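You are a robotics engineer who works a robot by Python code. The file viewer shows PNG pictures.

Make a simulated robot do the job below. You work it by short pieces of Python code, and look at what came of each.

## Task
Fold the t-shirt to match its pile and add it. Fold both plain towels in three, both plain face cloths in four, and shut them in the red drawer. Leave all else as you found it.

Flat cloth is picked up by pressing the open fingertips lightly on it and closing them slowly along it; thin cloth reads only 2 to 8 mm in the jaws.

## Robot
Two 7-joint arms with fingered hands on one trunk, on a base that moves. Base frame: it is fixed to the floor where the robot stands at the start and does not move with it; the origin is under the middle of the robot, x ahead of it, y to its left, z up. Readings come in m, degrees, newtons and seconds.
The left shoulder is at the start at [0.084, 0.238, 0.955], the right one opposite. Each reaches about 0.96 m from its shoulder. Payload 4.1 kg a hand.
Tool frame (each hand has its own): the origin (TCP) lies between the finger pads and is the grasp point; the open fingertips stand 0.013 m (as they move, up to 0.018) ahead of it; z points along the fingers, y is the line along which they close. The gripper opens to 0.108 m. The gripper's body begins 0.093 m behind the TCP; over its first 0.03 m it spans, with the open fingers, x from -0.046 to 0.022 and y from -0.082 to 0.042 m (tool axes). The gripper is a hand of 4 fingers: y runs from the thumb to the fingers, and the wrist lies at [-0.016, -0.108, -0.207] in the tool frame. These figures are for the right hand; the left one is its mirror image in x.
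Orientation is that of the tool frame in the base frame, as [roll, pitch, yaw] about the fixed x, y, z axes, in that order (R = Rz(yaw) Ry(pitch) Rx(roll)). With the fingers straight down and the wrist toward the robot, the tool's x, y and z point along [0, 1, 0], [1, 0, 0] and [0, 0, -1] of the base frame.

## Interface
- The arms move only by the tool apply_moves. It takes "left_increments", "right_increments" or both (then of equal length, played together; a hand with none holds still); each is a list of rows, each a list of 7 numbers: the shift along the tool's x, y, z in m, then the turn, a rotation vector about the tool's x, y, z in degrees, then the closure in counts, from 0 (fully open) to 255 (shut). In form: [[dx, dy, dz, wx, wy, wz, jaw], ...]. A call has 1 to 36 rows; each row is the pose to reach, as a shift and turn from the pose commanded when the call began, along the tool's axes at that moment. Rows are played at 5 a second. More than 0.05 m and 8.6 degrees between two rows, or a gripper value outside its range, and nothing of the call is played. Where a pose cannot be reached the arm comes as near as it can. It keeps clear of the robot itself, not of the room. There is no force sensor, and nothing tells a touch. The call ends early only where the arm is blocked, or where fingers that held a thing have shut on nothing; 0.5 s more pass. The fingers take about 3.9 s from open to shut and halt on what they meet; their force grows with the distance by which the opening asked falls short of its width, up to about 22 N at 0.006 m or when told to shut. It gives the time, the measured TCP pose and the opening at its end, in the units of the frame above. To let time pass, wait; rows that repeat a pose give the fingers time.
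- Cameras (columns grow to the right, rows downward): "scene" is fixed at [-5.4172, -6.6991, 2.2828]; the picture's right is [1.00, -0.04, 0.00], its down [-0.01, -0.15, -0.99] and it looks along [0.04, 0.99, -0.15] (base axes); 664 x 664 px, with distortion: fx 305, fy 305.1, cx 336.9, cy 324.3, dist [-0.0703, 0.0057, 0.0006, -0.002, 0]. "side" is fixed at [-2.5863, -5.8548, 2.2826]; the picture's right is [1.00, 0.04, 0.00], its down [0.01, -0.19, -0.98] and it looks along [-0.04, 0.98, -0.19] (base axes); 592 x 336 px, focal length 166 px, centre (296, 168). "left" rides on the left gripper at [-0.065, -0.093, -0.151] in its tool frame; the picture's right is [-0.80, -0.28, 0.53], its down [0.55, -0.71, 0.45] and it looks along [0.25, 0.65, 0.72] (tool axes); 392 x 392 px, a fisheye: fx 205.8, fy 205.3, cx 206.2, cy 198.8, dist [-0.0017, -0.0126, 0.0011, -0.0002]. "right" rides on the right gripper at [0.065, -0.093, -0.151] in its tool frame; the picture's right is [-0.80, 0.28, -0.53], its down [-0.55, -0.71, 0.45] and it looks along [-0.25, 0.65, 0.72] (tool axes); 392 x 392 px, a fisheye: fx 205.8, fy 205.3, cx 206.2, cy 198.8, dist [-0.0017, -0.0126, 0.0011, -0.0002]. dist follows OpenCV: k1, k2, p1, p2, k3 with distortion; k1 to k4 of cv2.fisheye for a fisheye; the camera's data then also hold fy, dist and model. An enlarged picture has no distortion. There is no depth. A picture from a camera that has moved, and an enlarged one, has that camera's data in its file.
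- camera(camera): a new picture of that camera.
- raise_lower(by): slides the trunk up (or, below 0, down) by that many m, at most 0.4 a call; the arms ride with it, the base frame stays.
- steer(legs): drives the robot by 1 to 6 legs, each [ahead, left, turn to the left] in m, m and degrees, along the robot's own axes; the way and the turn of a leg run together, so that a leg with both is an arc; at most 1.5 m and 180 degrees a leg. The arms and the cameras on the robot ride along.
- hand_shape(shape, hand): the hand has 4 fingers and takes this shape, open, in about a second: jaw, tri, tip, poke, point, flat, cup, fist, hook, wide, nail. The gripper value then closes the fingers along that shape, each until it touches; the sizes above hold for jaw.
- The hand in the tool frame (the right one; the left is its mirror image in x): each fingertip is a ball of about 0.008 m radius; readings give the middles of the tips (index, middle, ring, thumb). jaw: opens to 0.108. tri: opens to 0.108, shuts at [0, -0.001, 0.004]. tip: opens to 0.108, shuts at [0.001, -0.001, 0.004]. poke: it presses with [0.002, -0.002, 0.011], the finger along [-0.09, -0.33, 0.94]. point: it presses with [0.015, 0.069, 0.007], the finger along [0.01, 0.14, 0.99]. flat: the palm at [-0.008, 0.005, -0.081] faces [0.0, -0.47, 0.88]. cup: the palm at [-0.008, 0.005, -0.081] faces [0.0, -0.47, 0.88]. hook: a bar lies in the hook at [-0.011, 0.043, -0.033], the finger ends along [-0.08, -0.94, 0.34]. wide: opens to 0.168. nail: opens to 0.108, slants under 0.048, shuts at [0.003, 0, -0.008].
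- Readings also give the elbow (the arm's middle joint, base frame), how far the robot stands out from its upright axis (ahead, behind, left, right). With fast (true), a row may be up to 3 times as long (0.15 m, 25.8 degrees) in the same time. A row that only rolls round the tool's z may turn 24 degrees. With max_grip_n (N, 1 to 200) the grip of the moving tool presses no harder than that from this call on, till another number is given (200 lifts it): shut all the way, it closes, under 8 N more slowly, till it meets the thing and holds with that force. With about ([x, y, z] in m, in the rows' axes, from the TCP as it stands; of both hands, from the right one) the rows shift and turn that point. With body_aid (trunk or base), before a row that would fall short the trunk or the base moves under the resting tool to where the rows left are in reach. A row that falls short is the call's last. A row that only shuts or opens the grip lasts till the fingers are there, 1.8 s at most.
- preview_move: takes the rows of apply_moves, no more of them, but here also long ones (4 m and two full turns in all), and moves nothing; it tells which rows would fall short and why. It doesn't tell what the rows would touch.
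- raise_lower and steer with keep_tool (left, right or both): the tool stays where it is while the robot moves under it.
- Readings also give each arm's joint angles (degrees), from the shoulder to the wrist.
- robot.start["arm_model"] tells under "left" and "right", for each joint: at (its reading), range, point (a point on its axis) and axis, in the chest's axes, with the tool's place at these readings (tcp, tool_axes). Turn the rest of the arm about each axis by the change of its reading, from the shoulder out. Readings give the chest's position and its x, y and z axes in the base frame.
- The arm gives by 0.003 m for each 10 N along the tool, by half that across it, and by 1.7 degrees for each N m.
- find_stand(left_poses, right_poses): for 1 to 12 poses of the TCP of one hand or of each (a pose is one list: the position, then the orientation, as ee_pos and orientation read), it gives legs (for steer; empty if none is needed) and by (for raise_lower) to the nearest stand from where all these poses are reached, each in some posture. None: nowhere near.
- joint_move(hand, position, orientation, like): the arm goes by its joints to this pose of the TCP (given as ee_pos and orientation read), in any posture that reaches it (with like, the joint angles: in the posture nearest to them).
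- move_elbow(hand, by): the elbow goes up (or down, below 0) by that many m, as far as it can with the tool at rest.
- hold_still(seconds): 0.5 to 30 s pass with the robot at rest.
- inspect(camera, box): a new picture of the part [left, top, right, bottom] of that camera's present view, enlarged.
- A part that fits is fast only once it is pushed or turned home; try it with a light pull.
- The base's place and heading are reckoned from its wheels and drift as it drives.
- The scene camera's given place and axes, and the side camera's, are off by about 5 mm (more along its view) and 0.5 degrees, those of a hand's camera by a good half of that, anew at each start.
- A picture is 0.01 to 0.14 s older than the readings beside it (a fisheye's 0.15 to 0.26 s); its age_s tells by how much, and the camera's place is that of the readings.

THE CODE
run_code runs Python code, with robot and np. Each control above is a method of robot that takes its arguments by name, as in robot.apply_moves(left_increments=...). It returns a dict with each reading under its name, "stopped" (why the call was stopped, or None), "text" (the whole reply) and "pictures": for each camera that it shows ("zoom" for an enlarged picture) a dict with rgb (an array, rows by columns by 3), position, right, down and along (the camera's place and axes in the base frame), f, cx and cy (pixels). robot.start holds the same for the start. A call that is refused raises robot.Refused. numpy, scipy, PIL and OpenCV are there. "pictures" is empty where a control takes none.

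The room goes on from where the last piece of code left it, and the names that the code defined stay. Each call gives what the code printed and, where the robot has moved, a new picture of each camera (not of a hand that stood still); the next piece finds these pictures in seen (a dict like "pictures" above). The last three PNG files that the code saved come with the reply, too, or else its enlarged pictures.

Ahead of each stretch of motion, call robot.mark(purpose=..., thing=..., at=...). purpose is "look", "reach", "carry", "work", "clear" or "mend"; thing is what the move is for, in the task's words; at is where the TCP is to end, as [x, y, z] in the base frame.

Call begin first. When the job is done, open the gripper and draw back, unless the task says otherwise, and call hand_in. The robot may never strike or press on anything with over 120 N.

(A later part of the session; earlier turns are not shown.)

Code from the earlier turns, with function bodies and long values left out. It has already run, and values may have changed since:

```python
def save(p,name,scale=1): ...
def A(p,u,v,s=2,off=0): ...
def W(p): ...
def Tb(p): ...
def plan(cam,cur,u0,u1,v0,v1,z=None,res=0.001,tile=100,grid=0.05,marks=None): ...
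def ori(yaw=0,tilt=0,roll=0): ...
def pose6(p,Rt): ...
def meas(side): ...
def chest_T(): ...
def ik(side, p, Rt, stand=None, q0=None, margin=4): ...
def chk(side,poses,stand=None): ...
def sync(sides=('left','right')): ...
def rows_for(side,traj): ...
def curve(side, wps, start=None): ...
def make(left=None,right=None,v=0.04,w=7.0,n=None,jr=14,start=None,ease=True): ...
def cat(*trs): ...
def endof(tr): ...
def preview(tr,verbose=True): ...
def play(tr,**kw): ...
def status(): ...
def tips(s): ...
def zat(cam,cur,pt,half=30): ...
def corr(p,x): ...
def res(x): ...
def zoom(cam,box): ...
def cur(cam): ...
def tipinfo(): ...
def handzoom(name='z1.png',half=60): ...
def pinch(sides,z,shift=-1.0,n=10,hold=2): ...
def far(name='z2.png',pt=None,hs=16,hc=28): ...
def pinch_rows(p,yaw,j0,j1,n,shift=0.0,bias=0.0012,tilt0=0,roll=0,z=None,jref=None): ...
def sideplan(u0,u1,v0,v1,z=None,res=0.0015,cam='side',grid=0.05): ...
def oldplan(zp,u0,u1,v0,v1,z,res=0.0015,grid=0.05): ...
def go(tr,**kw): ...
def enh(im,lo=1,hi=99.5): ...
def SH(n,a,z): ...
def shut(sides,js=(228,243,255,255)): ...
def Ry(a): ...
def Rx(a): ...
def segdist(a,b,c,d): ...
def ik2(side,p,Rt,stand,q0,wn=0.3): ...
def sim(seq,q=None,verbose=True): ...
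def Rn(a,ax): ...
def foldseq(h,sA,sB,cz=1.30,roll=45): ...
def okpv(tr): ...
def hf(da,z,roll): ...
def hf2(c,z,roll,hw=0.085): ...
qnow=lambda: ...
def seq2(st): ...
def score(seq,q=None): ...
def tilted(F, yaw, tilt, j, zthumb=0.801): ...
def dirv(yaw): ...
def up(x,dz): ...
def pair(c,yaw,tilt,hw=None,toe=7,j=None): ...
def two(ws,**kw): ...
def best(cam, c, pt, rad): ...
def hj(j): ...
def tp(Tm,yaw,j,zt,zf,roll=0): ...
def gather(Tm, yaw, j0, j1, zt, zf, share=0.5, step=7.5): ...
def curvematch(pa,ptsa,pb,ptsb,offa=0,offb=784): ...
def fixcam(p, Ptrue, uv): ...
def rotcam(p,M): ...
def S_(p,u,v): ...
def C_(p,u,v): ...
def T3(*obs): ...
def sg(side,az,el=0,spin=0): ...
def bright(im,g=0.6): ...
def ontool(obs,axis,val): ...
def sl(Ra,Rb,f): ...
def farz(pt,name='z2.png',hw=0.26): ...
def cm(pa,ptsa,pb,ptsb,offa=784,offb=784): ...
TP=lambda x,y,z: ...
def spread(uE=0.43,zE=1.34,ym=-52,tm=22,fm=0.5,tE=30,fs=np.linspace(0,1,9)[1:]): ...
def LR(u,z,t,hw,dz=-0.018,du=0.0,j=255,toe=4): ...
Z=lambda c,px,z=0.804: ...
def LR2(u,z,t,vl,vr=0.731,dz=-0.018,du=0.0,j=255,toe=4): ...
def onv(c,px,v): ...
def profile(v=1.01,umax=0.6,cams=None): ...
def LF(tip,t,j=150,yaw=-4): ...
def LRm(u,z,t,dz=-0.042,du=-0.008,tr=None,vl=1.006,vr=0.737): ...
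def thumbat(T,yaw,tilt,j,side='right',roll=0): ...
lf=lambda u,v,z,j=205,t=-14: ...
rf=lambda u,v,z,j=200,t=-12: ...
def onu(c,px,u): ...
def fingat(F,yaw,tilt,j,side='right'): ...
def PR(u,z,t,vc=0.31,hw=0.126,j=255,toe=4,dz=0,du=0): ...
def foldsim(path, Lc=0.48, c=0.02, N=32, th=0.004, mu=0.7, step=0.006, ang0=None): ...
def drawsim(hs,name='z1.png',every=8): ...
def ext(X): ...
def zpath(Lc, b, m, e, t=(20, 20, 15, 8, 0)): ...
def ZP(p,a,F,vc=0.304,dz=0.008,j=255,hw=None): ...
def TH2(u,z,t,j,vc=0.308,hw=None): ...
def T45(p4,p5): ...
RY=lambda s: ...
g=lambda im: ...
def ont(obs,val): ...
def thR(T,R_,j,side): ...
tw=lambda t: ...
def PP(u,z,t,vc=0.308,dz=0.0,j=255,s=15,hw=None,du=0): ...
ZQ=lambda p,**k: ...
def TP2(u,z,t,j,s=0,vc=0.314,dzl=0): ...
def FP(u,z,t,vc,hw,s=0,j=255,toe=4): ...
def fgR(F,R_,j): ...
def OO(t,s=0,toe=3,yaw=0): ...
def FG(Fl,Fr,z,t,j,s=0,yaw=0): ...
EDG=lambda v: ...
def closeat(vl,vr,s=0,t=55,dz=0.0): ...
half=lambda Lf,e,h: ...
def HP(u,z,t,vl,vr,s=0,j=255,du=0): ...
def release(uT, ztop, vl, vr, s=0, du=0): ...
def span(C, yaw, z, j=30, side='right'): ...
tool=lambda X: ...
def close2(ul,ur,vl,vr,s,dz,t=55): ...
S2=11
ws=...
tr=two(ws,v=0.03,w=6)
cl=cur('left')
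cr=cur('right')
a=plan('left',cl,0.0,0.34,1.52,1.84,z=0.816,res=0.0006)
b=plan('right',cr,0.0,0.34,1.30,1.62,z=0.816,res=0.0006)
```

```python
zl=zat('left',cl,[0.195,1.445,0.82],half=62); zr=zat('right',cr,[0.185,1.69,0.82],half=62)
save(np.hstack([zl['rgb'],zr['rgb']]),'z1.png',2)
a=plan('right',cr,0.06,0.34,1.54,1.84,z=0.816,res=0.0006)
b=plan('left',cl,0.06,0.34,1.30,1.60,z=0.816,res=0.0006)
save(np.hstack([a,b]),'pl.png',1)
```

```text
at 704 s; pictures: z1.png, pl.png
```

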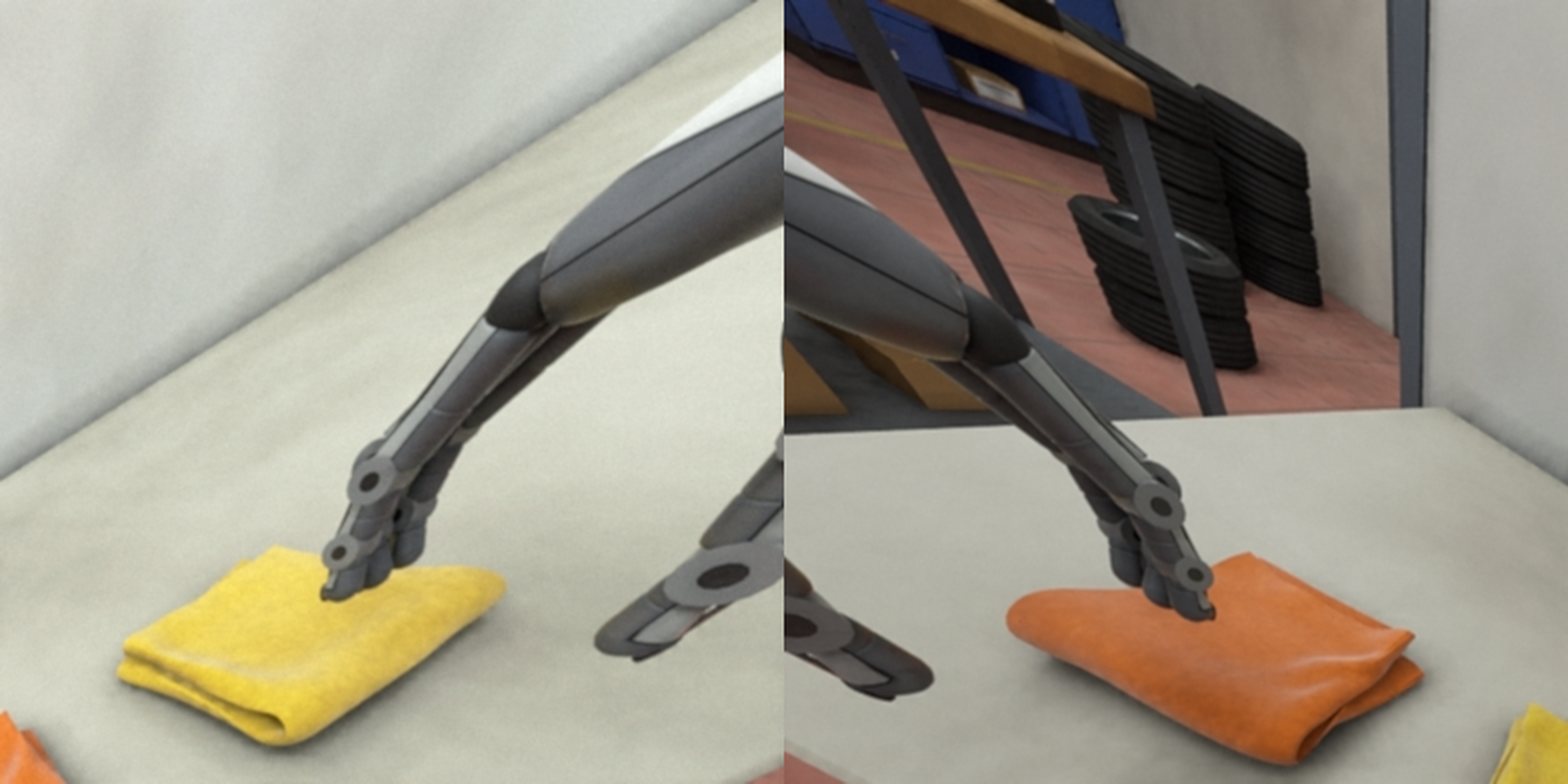

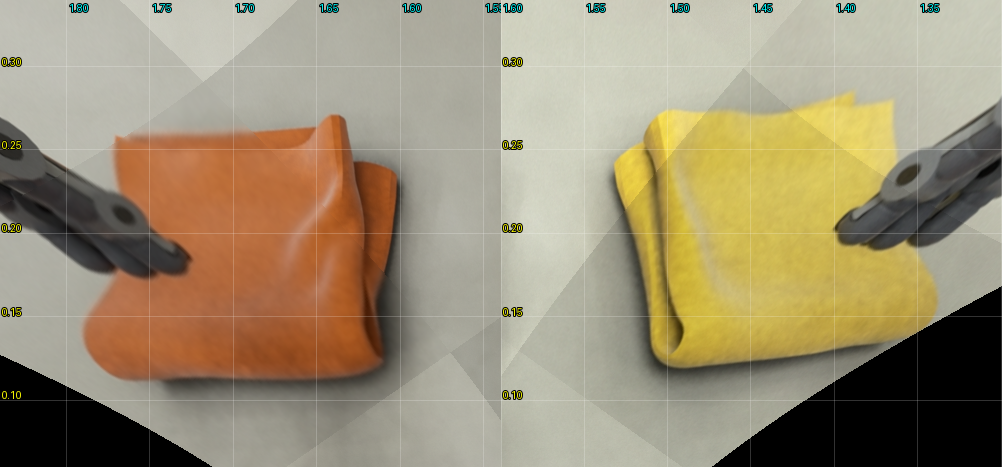

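```python
def FG2(Fl,Fr,z,t,j,s,yl=0,yr=0):
    Rl=ori(yl,t)@RY(-s); Rr=ori(yr,t)@RY(s)
    return fgR((Fl[0],Fl[1],z),Rl,j),fgR((Fr[0],Fr[1],z),Rr,j)
VL,VR=1.688,1.440
robot.mark(purpose='work',thing='folded face cloths',at=[float(x) for x in W([0.01,VL,0.80])])
zz=0.823
t1=two([FG2((0.149,VL),(0.163,VR+0.003),zz,-2,75,S2,-3,7.5)],v=0.012,w=5)
ws=[FG2((0.10,VL),(0.105,VR+0.001),zz,-1,75,S2,-3,4),
    FG2((0.075,VL),(0.075,VR),zz,20,95,S2,-3,3),
    FG2((0.05,VL),(0.049,VR),zz,41,130,S2,-3,3),
    FG2((0.030,VL),(0.028,VR),zz,54,155,S2,-3,3)]
t2=two(ws,v=0.012,w=5,start=endof(t1))
tr=cat(t1,t2)
for s in tr:
    print(s,len(tr[s]))
    for p,R_,j in tr[s][::3]+[tr[s][-1]]:
        th=p+R_@[0,-hj(j),0.003]; fg=p+R_@[0,hj(j),0.004]
        print(p.round(3),round(j),'th',th.round(3),'fg',fg.round(3),'tilt',round(np.degrees(np.arcsin(R_[2,1])),1))
okpv(tr)
```

```text
left 24
[0.106 1.693 0.861] 75 th [0.06  1.695 0.86 ] fg [0.152 1.69  0.856] tilt -2.0
[0.103 1.691 0.829] 75 th [0.057 1.693 0.827] fg [0.149 1.688 0.823] tilt -2.0
[0.082 1.691 0.828] 75 th [0.036 1.693 0.827] fg [0.128 1.688 0.823] tilt -1.6
[0.057 1.691 0.828] 75 th [0.011 1.693 0.826] fg [0.103 1.688 0.823] tilt -1.1
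[0.043 1.691 0.821] 85 th [-0.     1.693  0.811] fg [0.086 1.688 0.825] tilt 9.9
[0.032 1.691 0.811] 100 th [-0.004  1.692  0.792] fg [0.071 1.688 0.823] tilt 23.2
[0.024 1.69  0.805] 123 th [-0.003  1.691  0.781] fg [0.056 1.688 0.823] tilt 36.6
[0.014 1.69  0.802] 147 th [-0.004  1.69   0.776] fg [0.037 1.688 0.823] tilt 49.7
[0.01  1.69  0.802] 155 th [-0.005  1.69   0.776] fg [0.03  1.688 0.823] tilt 54.0
right 24
[0.117 1.441 0.861] 75 th [0.071 1.439 0.86 ] fg [0.163 1.445 0.856] tilt -2.0
[0.118 1.436 0.829] 75 th [0.072 1.431 0.827] fg [0.163 1.443 0.823] tilt -2.0
[0.093 1.437 0.828] 75 th [0.047 1.432 0.827] fg [0.139 1.442 0.823] tilt -1.6
[0.063 1.437 0.828] 75 th [0.017 1.434 0.826] fg [0.109 1.441 0.823] tilt -1.1
[0.044 1.437 0.821] 85 th [0.002 1.435 0.811] fg [0.088 1.441 0.825] tilt 9.9
[0.032 1.437 0.811] 100 th [-0.004  1.436  0.792] fg [0.071 1.44  0.823] tilt 23.2
[0.024 1.438 0.805] 123 th [-0.004  1.437  0.781] fg [0.055 1.44  0.823] tilt 36.6
[0.012 1.438 0.802] 147 th [-0.005  1.438  0.776] fg [0.035 1.44  0.823] tilt 49.7
[0.008 1.438 0.802] 155 th [-0.007  1.438  0.776] fg [0.028 1.44  0.823] tilt 54.0
at 704 s; pictures: scene, side
```

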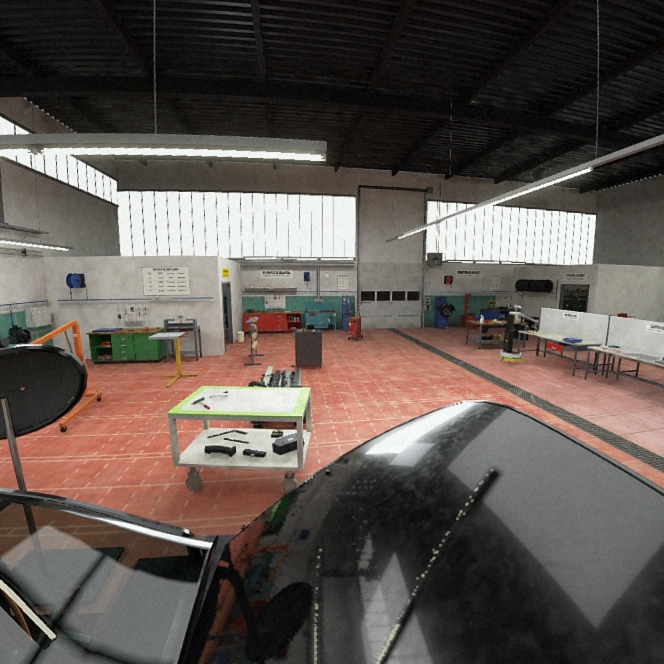

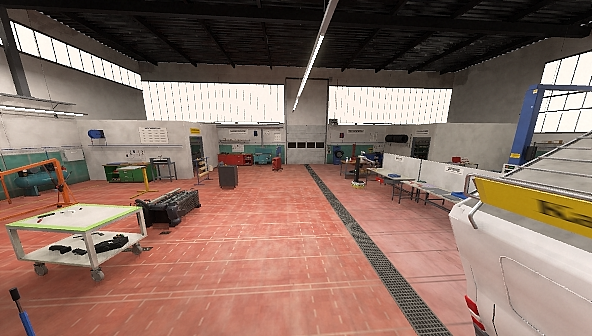

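```python
t2=two([FG2((0.10,VL),(0.105,VR+0.001),zz,-1,75,S2,-3,4)],v=0.012,w=5,start=endof(t1))
r=go(cat(t1,t2))
status(); tipinfo()
cl=cur('left'); cr=cur('right')
zl=zat('left',cl,[0.14,1.44,0.82],half=55); zr=zat('right',cr,[0.135,1.69,0.82],half=55)
save(np.hstack([zl['rgb'],zr['rgb']]),'z1.png',2)
a=plan('left',cl,0.0,0.30,1.54,1.82,z=0.816,res=0.0006)
b=plan('right',cr,0.0,0.30,1.32,1.60,z=0.816,res=0.0006)
save(np.hstack([a,b]),'pl.png',1)
```

```text
left t=707 [0.0548 1.6893 0.8287] err [ 0.0007 -0.0019  0.001 ] 0.4deg gap 0.0775 q [  68.   41. -120.  111.    2.  -56.  136.] elb [-0.05  2.02  1.23]
right t=707 [0.0597 1.4354 0.8284] err [ 0.0005 -0.0016  0.0007] 0.2deg gap 0.0796 q [ 40.  57. -86. 112.   5. -48.  99.] elb [-0.2   1.1   1.16]
left t=707 [0.0548 1.6893 0.8287] err [ 0.0007 -0.0019  0.001 ] 0.4deg gap 0.0775 q [  68.   41. -120.  111.    2.  -56.  136.] elb [-0.05  2.02  1.23]
right t=707 [0.0597 1.4354 0.8284] err [ 0.0005 -0.0016  0.0007] 0.2deg gap 0.0796 q [ 40.  57. -86. 112.   5. -48.  99.] elb [-0.2   1.1   1.16]
left tips z [0.8186 0.8125 0.8143 0.8168] tool [ 0.046   0.0033  0.046   0.0059  0.0463  0.0005 -0.0466  0.0037]
right tips z [0.8171 0.8133 0.8143 0.8169] tool [ 0.0458  0.0043  0.0459  0.0045  0.0471  0.     -0.0457  0.0032]
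at 707 s; pictures: scene, right, left, side, z1.png, pl.png
```

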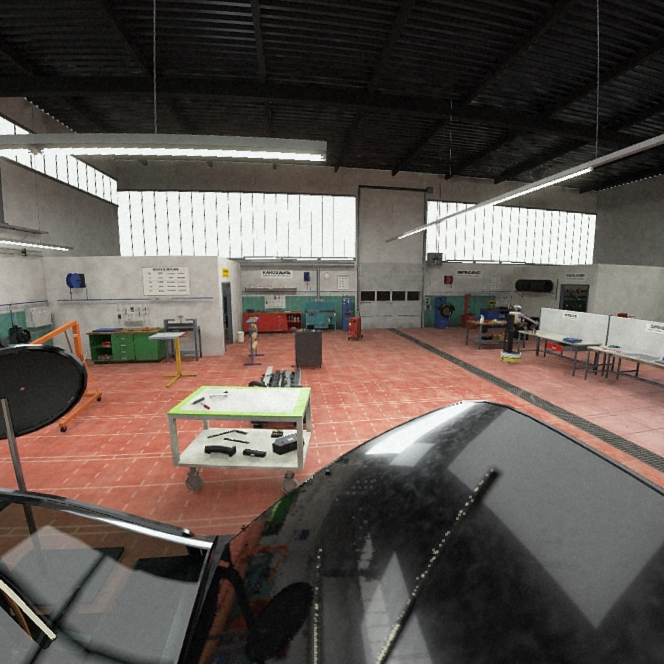

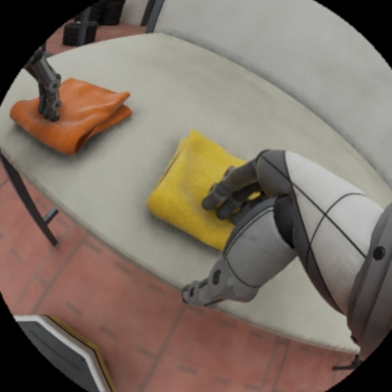

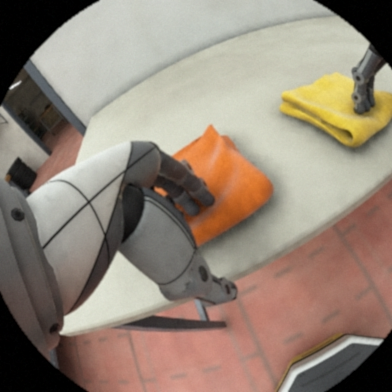

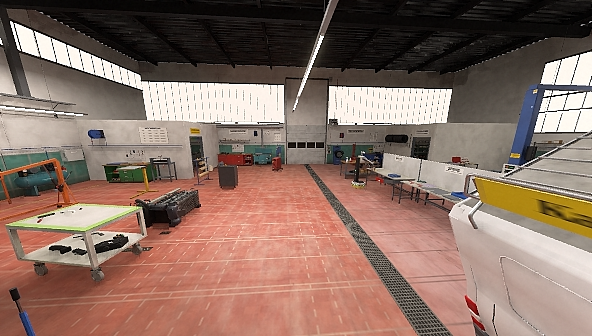

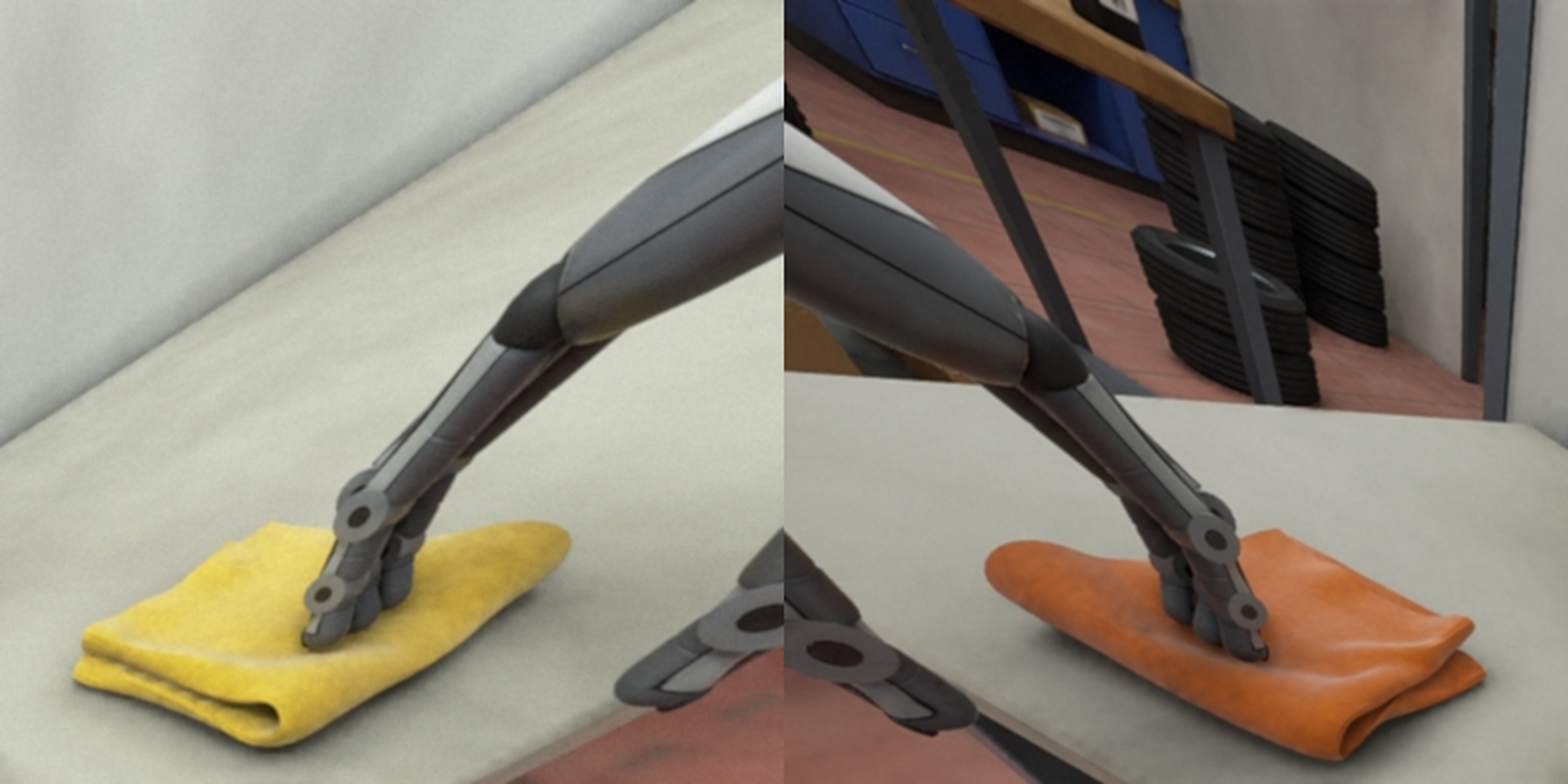

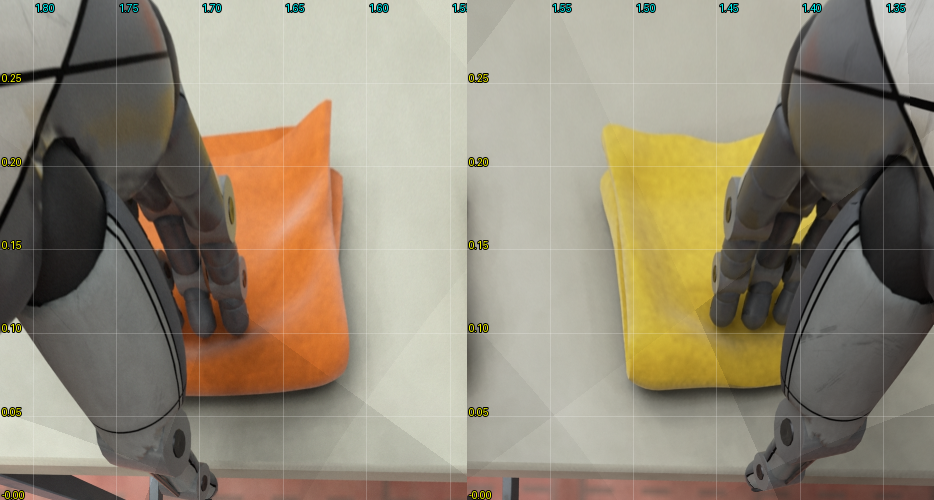

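```python
key=np.array([[0.10,0.105,-1,75,4],[0.075,0.076,20,95,3],[0.05,0.05,41,130,3],[0.030,0.029,54,155,3]])
ss=np.linspace(0,3,10)[1:]
ws=[]
for x in ss:
    k=[np.interp(x,range(4),key[:,i]) for i in range(5)]
    ws.append(FG2((k[0],VL),(k[1],VR),zz,k[2],k[3],S2,-3,k[4]))
r=go(two(ws,v=0.012,w=5))
status(); tipinfo()
cl=cur('left'); cr=cur('right')
zl=zat('left',cl,[0.03,1.44,0.81],half=60); zr=zat('right',cr,[0.03,1.69,0.81],half=60)
save(np.hstack([zl['rgb'],zr['rgb']]),'z1.png',2)
handzoom('z2.png',70)
```

```text
left t=710 [0.0098 1.6879 0.8019] err [ 0.0001 -0.0019  0.0002] 0.3deg gap 0.0429 q [  39.   30. -118.   84.  -59.  -94.  144.] elb [-0.16  2.    1.05]
right t=710 [0.0091 1.4368 0.8015] err [ 0.0004 -0.0013 -0.0002] 0.1deg gap 0.0439 q [ 11.  44. -73.  84. -94. -61. 149.] elb [-0.34  1.14  1.04]
left t=710 [0.0098 1.6879 0.8019] err [ 0.0001 -0.0019  0.0002] 0.3deg gap 0.0429 q [  39.   30. -118.   84.  -59.  -94.  144.] elb [-0.16  2.    1.05]
right t=710 [0.0091 1.4368 0.8015] err [ 0.0004 -0.0013 -0.0002] 0.1deg gap 0.0439 q [ 11.  44. -73.  84. -94. -61. 149.] elb [-0.34  1.14  1.04]
left tips z [0.8149 0.8159 0.8137 0.7691] tool [ 0.0285  0.0052  0.0313  0.0039  0.0288  0.0011 -0.0279  0.0034]
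right tips z [0.8157 0.8159 0.8139 0.7693] tool [ 0.0292  0.0041  0.0315  0.0035  0.0293  0.0006 -0.0276  0.0027]
at 710 s; pictures: scene, right, left, side, z1.png, z2.png
```

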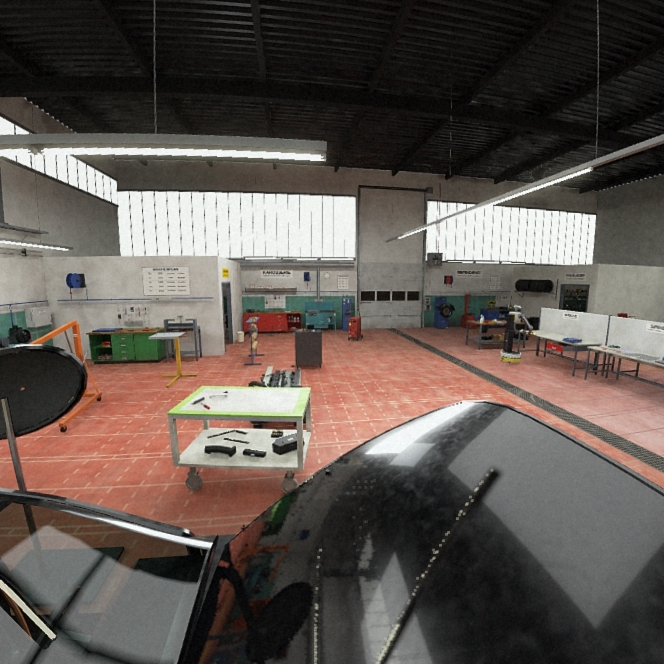

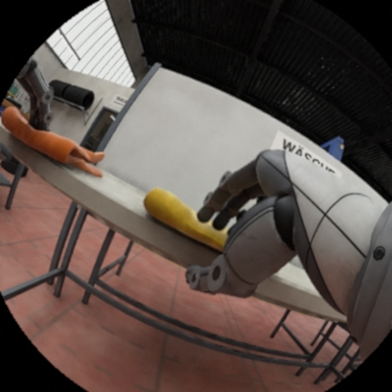

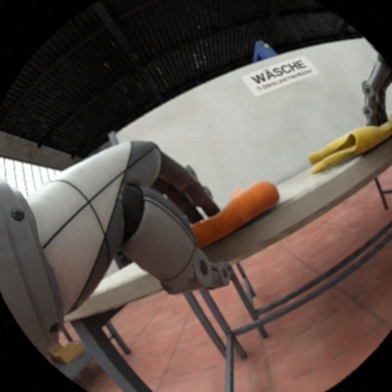

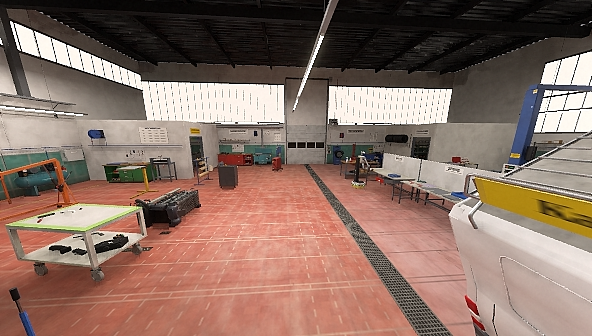

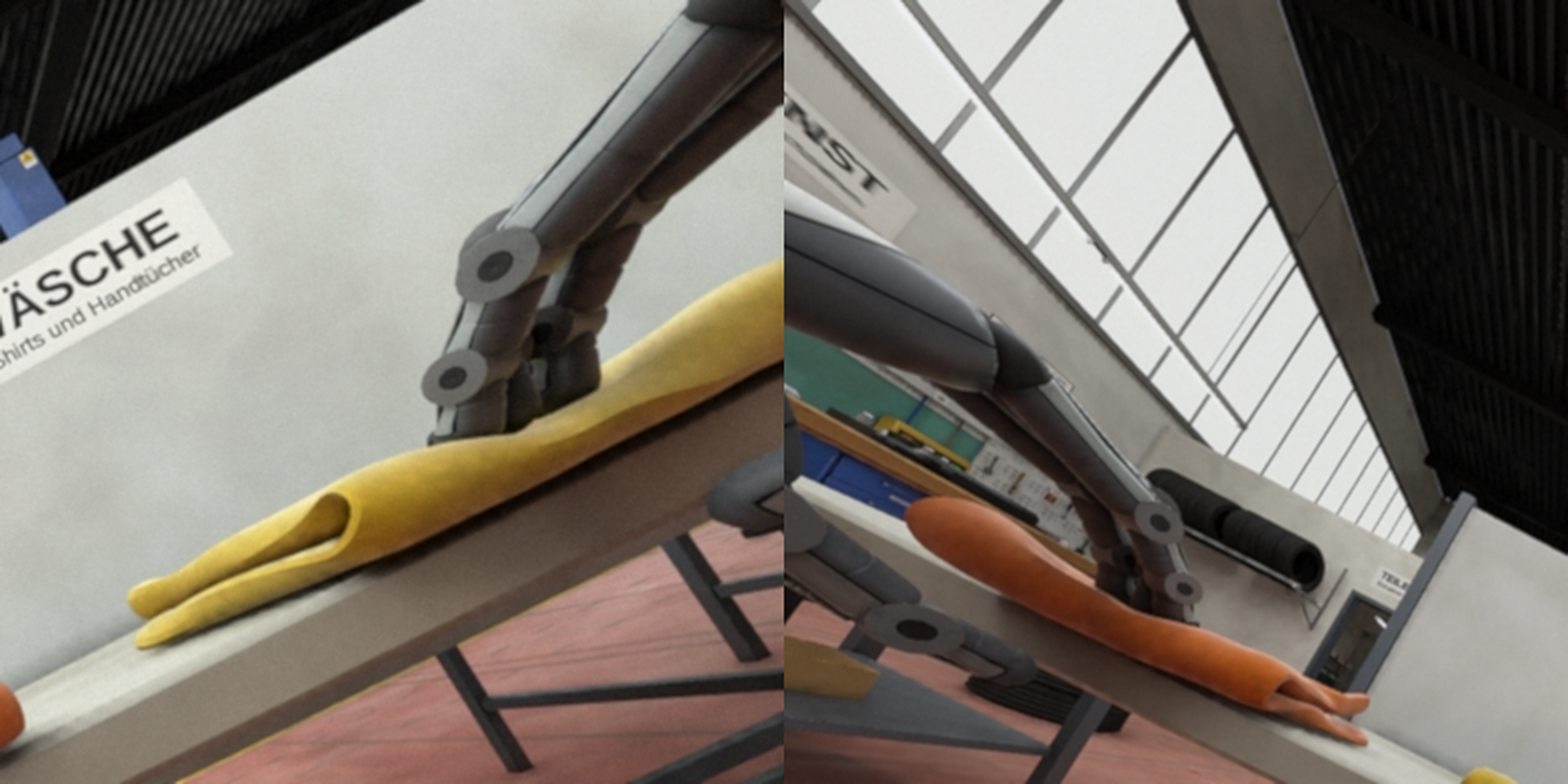

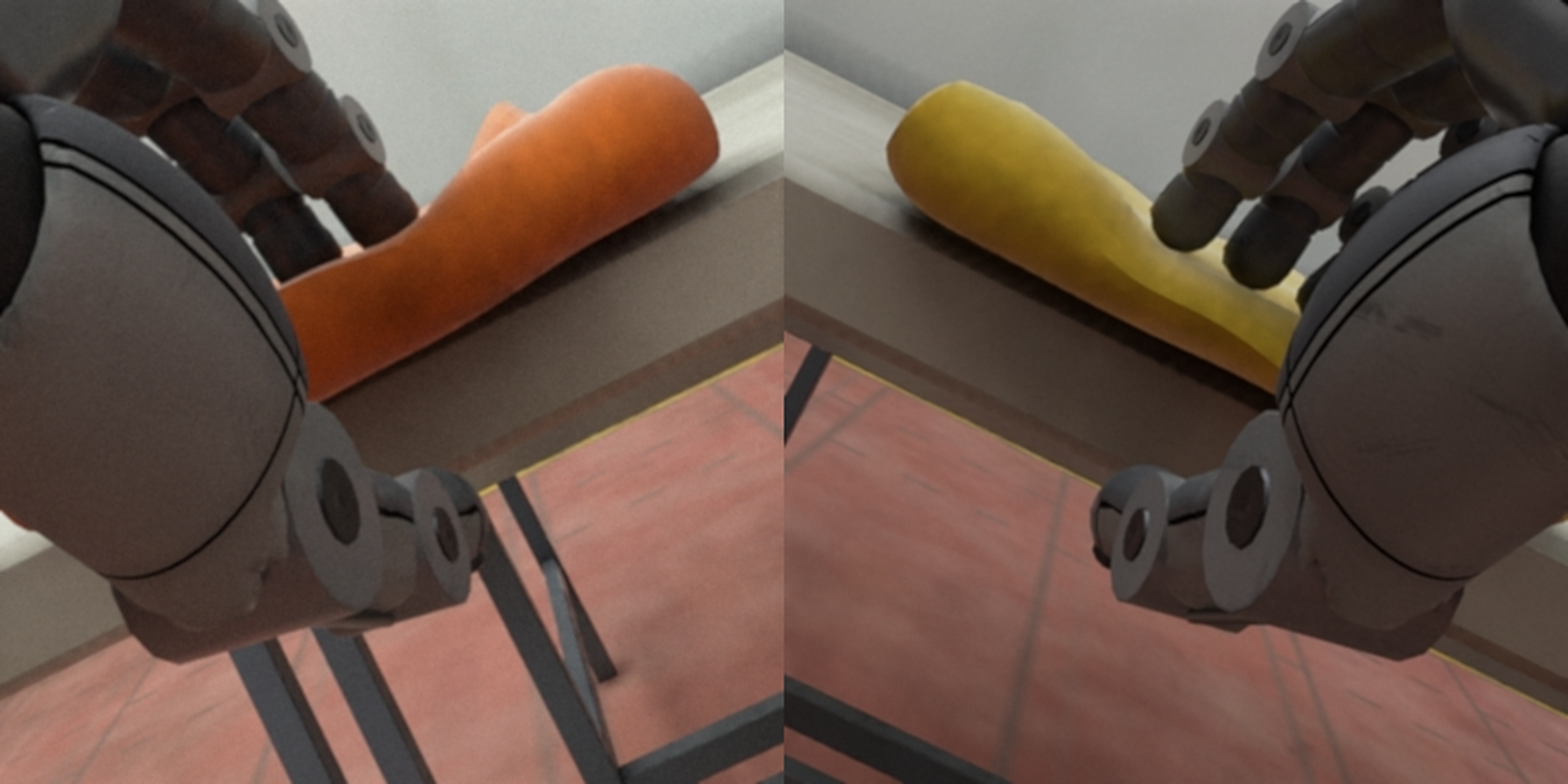

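```python
hl=zat('left',cl,meas('left')[0],half=70); hr=zat('right',cr,meas('right')[0],half=70)
print('yellow left spine corner',T3(A(zl,352,520),A(hr,888,150,off=784)))
print('orange right spine corner',T3(A(zr,1272,700,off=784),A(hl,718,140)))
# crease on the yellow spine, seen from both cameras
print('yellow crease left end',T3(A(zl,535,452),A(hr,1110,262,off=784)))
for name,c,pts in [('hr',hr,[(1110,262),(1150,293),(1200,313),(1250,337)])]:
    for p in pts: print(name,p,onu(*A(c,*p,off=784),0.0),onu(*A(c,*p,off=784),0.01))
print(Tb(cl['position']),Tb(cr['position']))
cs,cc=farz([0.02,1.56,0.81],hw=0.22)
```

```text
yellow left spine corner (array([0.009, 1.503, 0.814]), [0.0033, 0.0033])
orange right spine corner (array([0.023, 1.612, 0.809]), [0.001, 0.001])
yellow crease left end (array([0.004, 1.457, 0.811]), [0.0, 0.0])
hr (1110, 262) [0.    1.457 0.811] [0.01  1.457 0.811]
hr (1150, 293) [0.    1.448 0.81 ] [0.01  1.448 0.809]
hr (1200, 313) [0.    1.439 0.81 ] [0.01  1.437 0.81 ]
hr (1250, 337) [-0.     1.429  0.811] [0.01  1.427 0.81 ]
[-0.1757  1.6654  0.8218] [-0.1772  1.4635  0.8242]
at 710 s; pictures: z2.png
```

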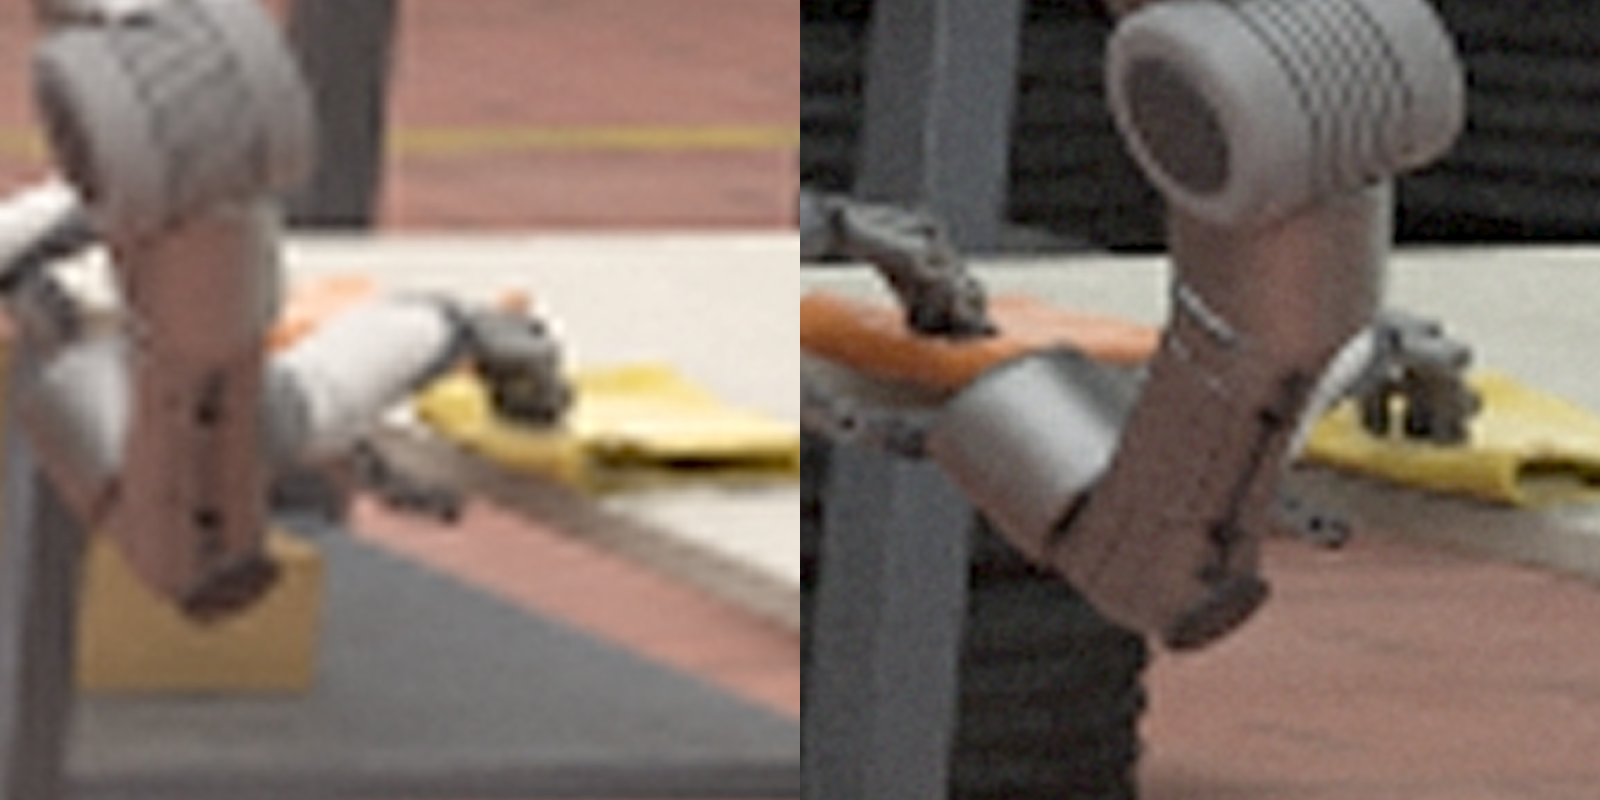

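```python
def fgw(u,z,t,j): return FG2((u+0.001,VL),(u-0.001,VR),z,t,j,S2,-3,3)
t1=two([fgw(0.018,0.822,57,158)],v=0.006,w=5,ease=False)
t2=two([fgw(0.028,0.838,62,138)],v=0.009,w=5,jr=11,start=endof(t1),ease=False)
tr=cat(t1,t2)
t3=two([fgw(0.028,0.832,64,185),fgw(0.023,0.8275,65,220),fgw(0.020,0.825,65,255)],v=0.005,jr=11,ease=False,start=endof(tr))
t3={s:x+[x[-1]]*3 for s,x in t3.items()}
print(len(tr['left']),len(t3['left']),okpv(cat(tr,t3)))
print([ (j['range']) for j in robot.start['arm_model']['left']['joints']] if 'joints' in robot.start['arm_model']['left'] else robot.start['arm_model']['left'])
```

```text
4 14 (True, 'every row is in reach\nleft ')
{'at': [38.87, 66.07, -9.78, 130.24, 63.09, -100.9, 50.83], 'range': [[-66.0, 170.0], [-23.0, 147.0], [-147.0, 147.0], [2.0, 144.0], [-164.0, 164.0], [-115.0, 115.0], [-172.0, 172.0]], 'point': [[0.0662, 0.1647, 0.0007], [0.0798, 0.2368, 0.0055], [0.1274, 0.3369, -0.0248], [0.265, 0.5622, -0.0809], [0.3321, 0.4974, -0.0222], [0.4572, 0.3676, 0.1266], [0.4906, 0.3676, 0.0829]], 'axis': [[0.0012, -0.955, -0.2965], [0.7761, -0.1861, 0.6025], [-0.4138, -0.8713, 0.2639], [0.3371, -0.4159, -0.8446], [-0.3783, 0.7617, -0.5261], [-0.6162, -0.6313, -0.4709], [-0.6068, -0.0007, 0.7949]], 'slides': [False, False, False, False, False, False, False], 'tcp': [0.5667, 0.3515, -0.0797], 'tool_axes': [[-0.0001, 1.0, 0.0008], [1.0, 0.0001, 0.0062], [0.0062, 0.0008, -1.0]]}
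at 710 s; pictures: scene, side
```

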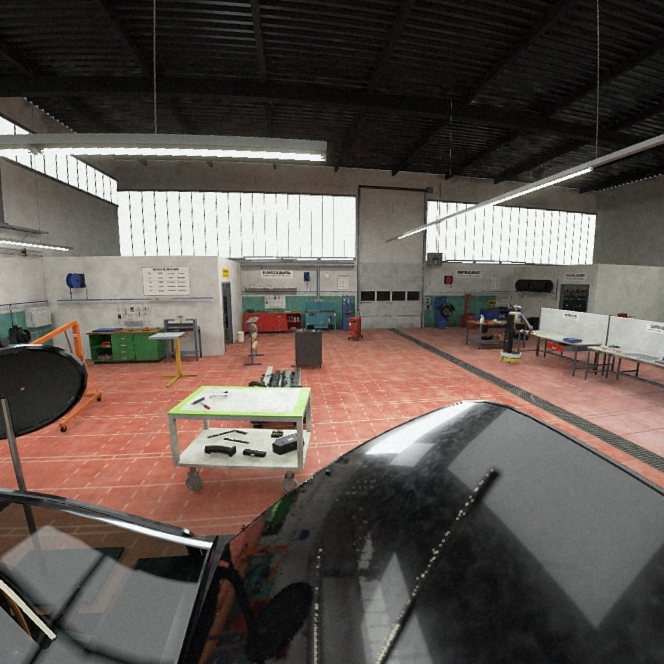

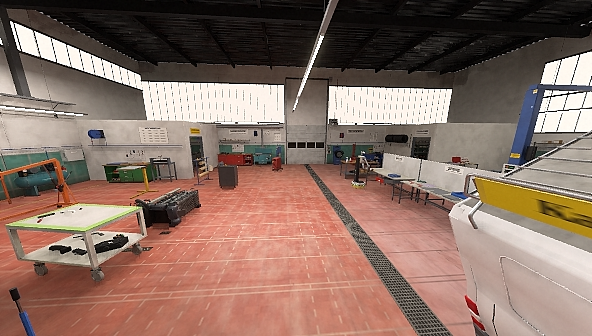

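```python
t1=two([fgw(0.017,0.822,57,158)],n=3,ease=False)
t1={s:x+[x[-1]] for s,x in t1.items()}
t2=two([fgw(0.019,0.832,59,150),fgw(0.028,0.838,62,138)],n=3,start=endof(t1),ease=False)
robot.mark(purpose='reach',thing='folded face cloths',at=[float(x) for x in W([0.013,VL,0.815])])
r=go(cat(t1,t2))
status(); tipinfo()
cl=cur('left'); cr=cur('right')
zl=zat('left',cl,[0.02,1.45,0.80],half=45); zr=zat('right',cr,[0.02,1.68,0.80],half=45)
save(np.hstack([zl['rgb'],zr['rgb']]),'z1.png',2)
hl=zat('left',cl,meas('left')[0],half=70); hr=zat('right',cr,meas('right')[0],half=70)
save(np.hstack([hl['rgb'],hr['rgb']]),'z2.png',2)
```

```text
left t=712 [0.0106 1.6877 0.8107] err [ 0.0004 -0.0021 -0.0002] 0.3deg gap 0.0489 q [  36.   28. -115.   78.  -67.  -97.  144.] elb [-0.18  1.99  1.04]
right t=712 [0.0089 1.4372 0.8108] err [ 0.0007 -0.0011 -0.0001] 0.2deg gap 0.0486 q [  11.   42.  -73.   80. -101.  -68.  153.] elb [-0.33  1.15  1.03]
left t=712 [0.0106 1.6877 0.8107] err [ 0.0004 -0.0021 -0.0002] 0.3deg gap 0.0489 q [  36.   28. -115.   78.  -67.  -97.  144.] elb [-0.18  1.99  1.04]
right t=712 [0.0089 1.4372 0.8108] err [ 0.0007 -0.0011 -0.0001] 0.2deg gap 0.0486 q [  11.   42.  -73.   80. -101.  -68.  153.] elb [-0.33  1.15  1.03]
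left tips z [0.8292 0.8291 0.83   0.7718] tool [ 0.0314  0.0045  0.0329  0.0038  0.0333 -0.0006 -0.0335  0.0023]
right tips z [0.8297 0.8274 0.8291 0.7719] tool [ 0.0318  0.0042  0.032   0.0059  0.0325 -0.0002 -0.0328  0.0036]
at 712 s; pictures: scene, right, left, side, z1.png, z2.png
```

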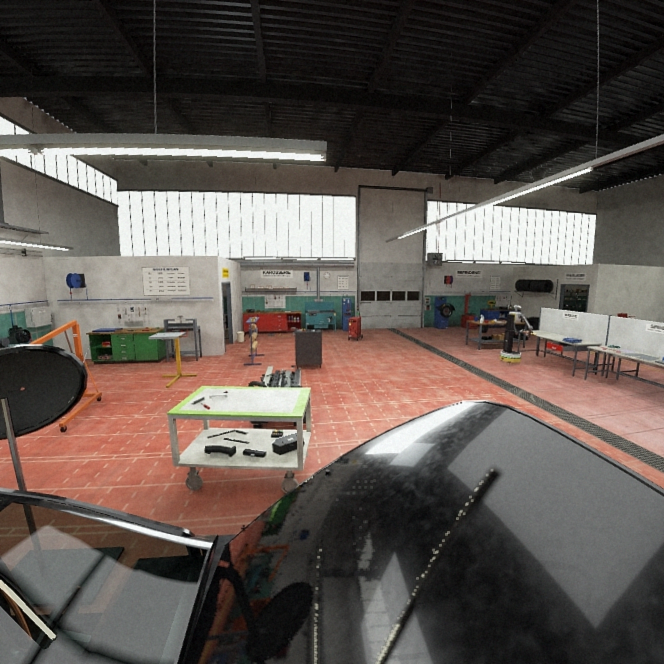

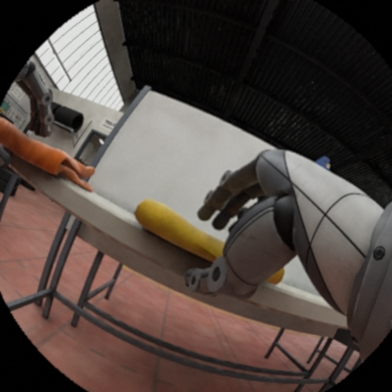

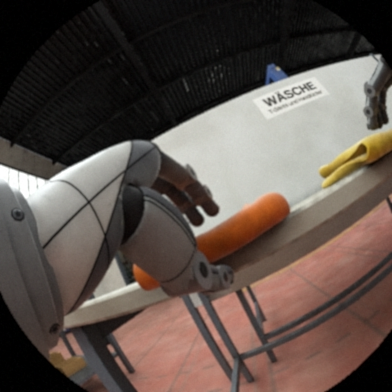

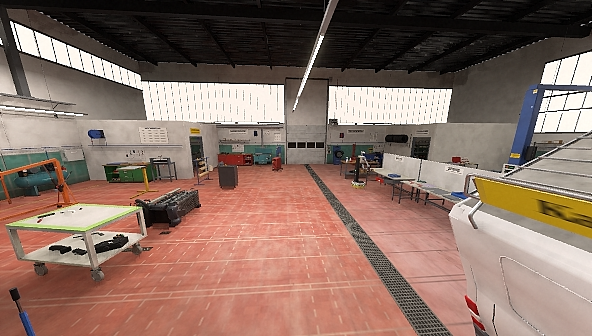

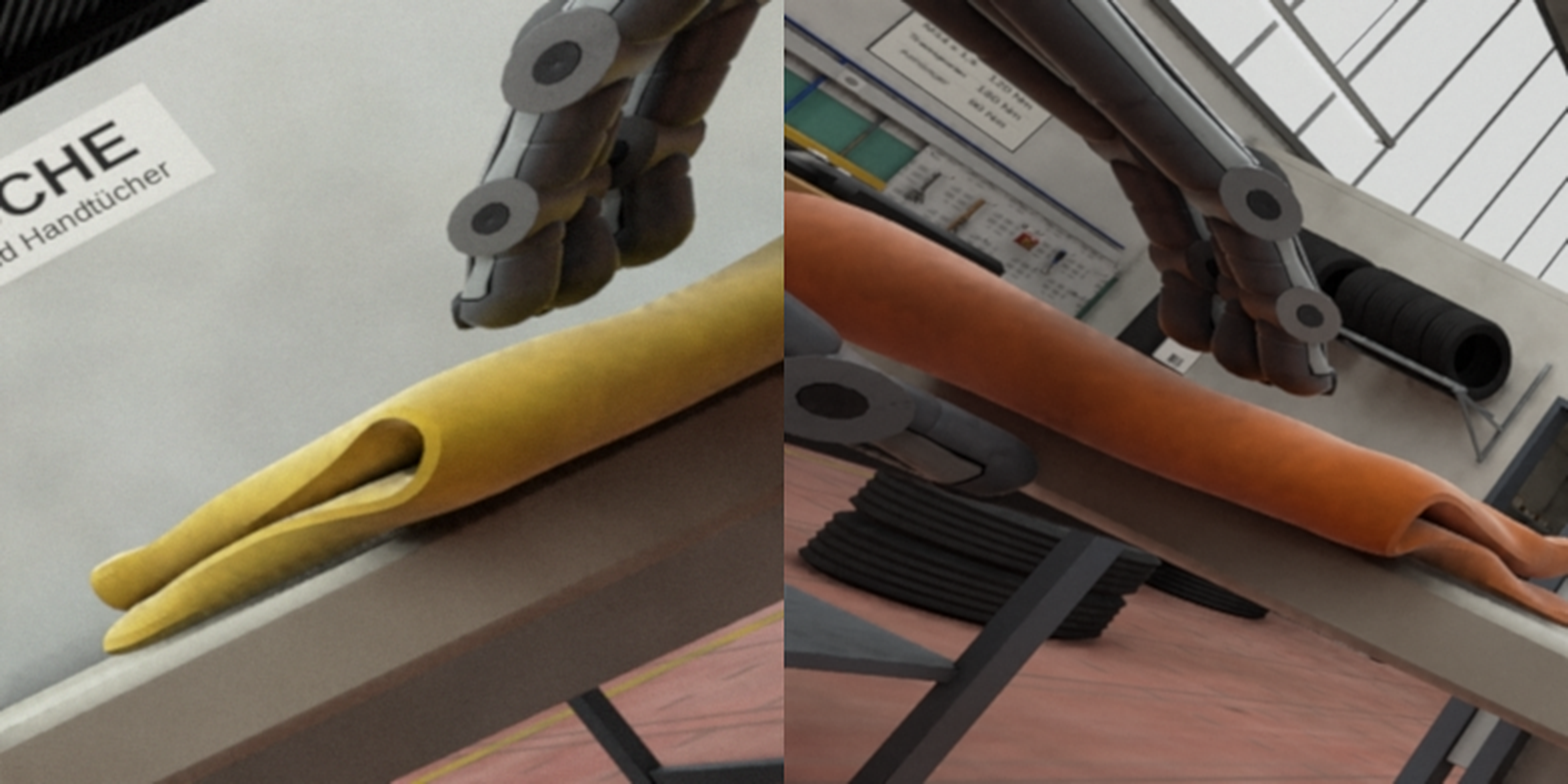

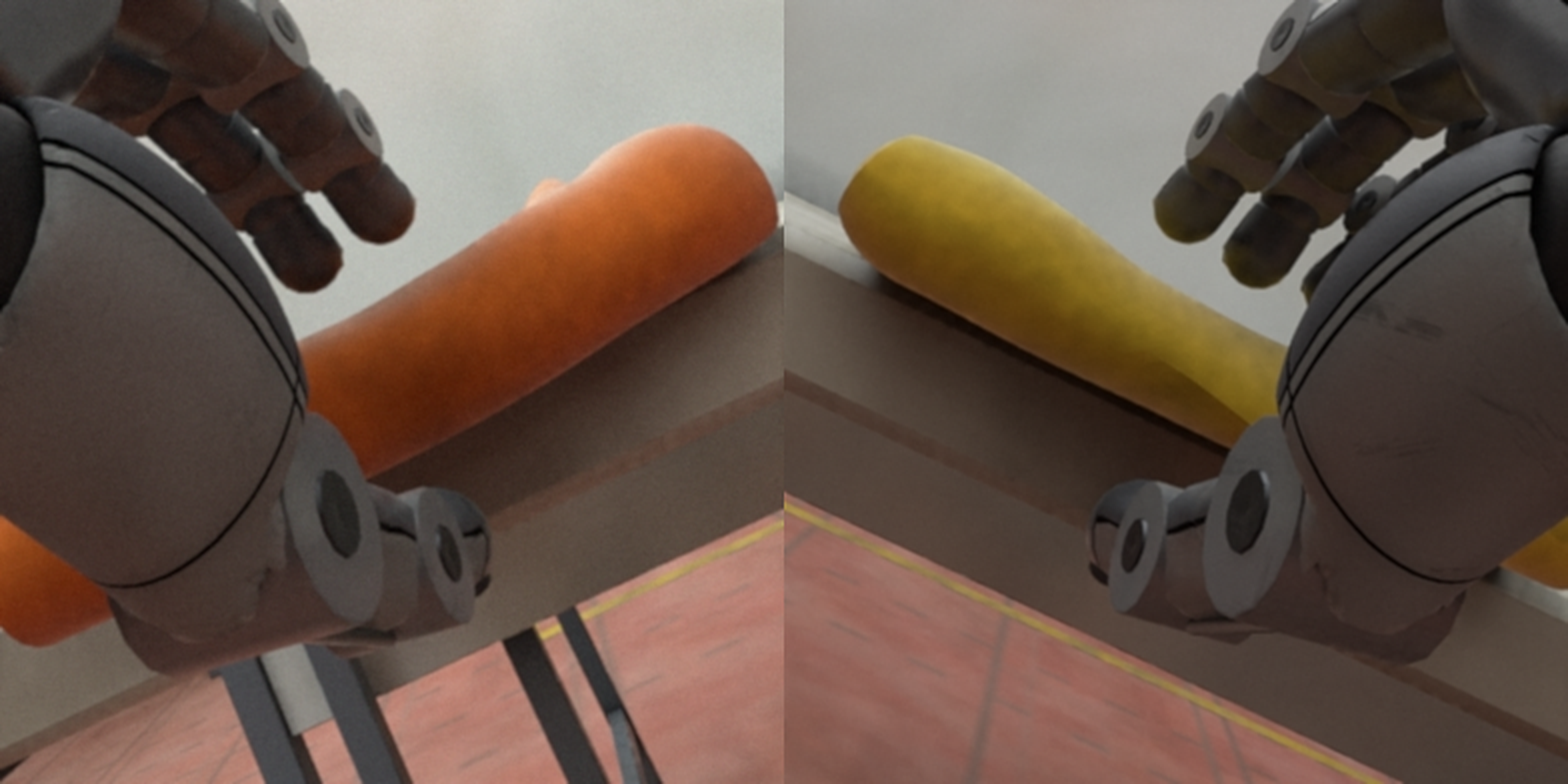

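```python
print('yellow left corner tip',T3(A(zl,441,452),A(hr,841,208,off=784)))
print('orange right corner tip',T3(A(zr,1400,530,off=784),A(hl,772,180)))
# table edge as seen by each camera, for reference
for c,off,px in [(zl,0,(200,625)),(zr,784,(1480,600))]:
    print('edge on z=0.797',Z(*A(c,*px,off=off),0.797))
# far ends of the spines
print('orange left end',onv(*A(hl,5,600),1.765),onu(*A(hl,5,600),-0.01))
zl2=zat('left',cl,[0.0,1.37,0.81],half=30); zr2=zat('right',cr,[0.0,1.76,0.81],half=30)
zl3=zat('left',cl,[0.0,1.77,0.81],half=40); zr3=zat('right',cr,[0.0,1.36,0.81],half=40)
save(np.vstack([np.hstack([zl2['rgb'],zr2['rgb']]),np.hstack([zl3['rgb'],zr3['rgb']])]),'z1.png',2)
```

```text
yellow left corner tip (array([-0.003,  1.503,  0.809]), [0.0019, 0.0019])
orange right corner tip (array([0.01 , 1.611, 0.808]), [0.0001, 0.0001])
edge on z=0.797 [0.303 1.376 0.797]
edge on z=0.797 [0.092 1.633 0.797]
orange left end [-0.003  1.765  0.801] [-0.01   1.761  0.801]
at 712 s; pictures: z1.png
```

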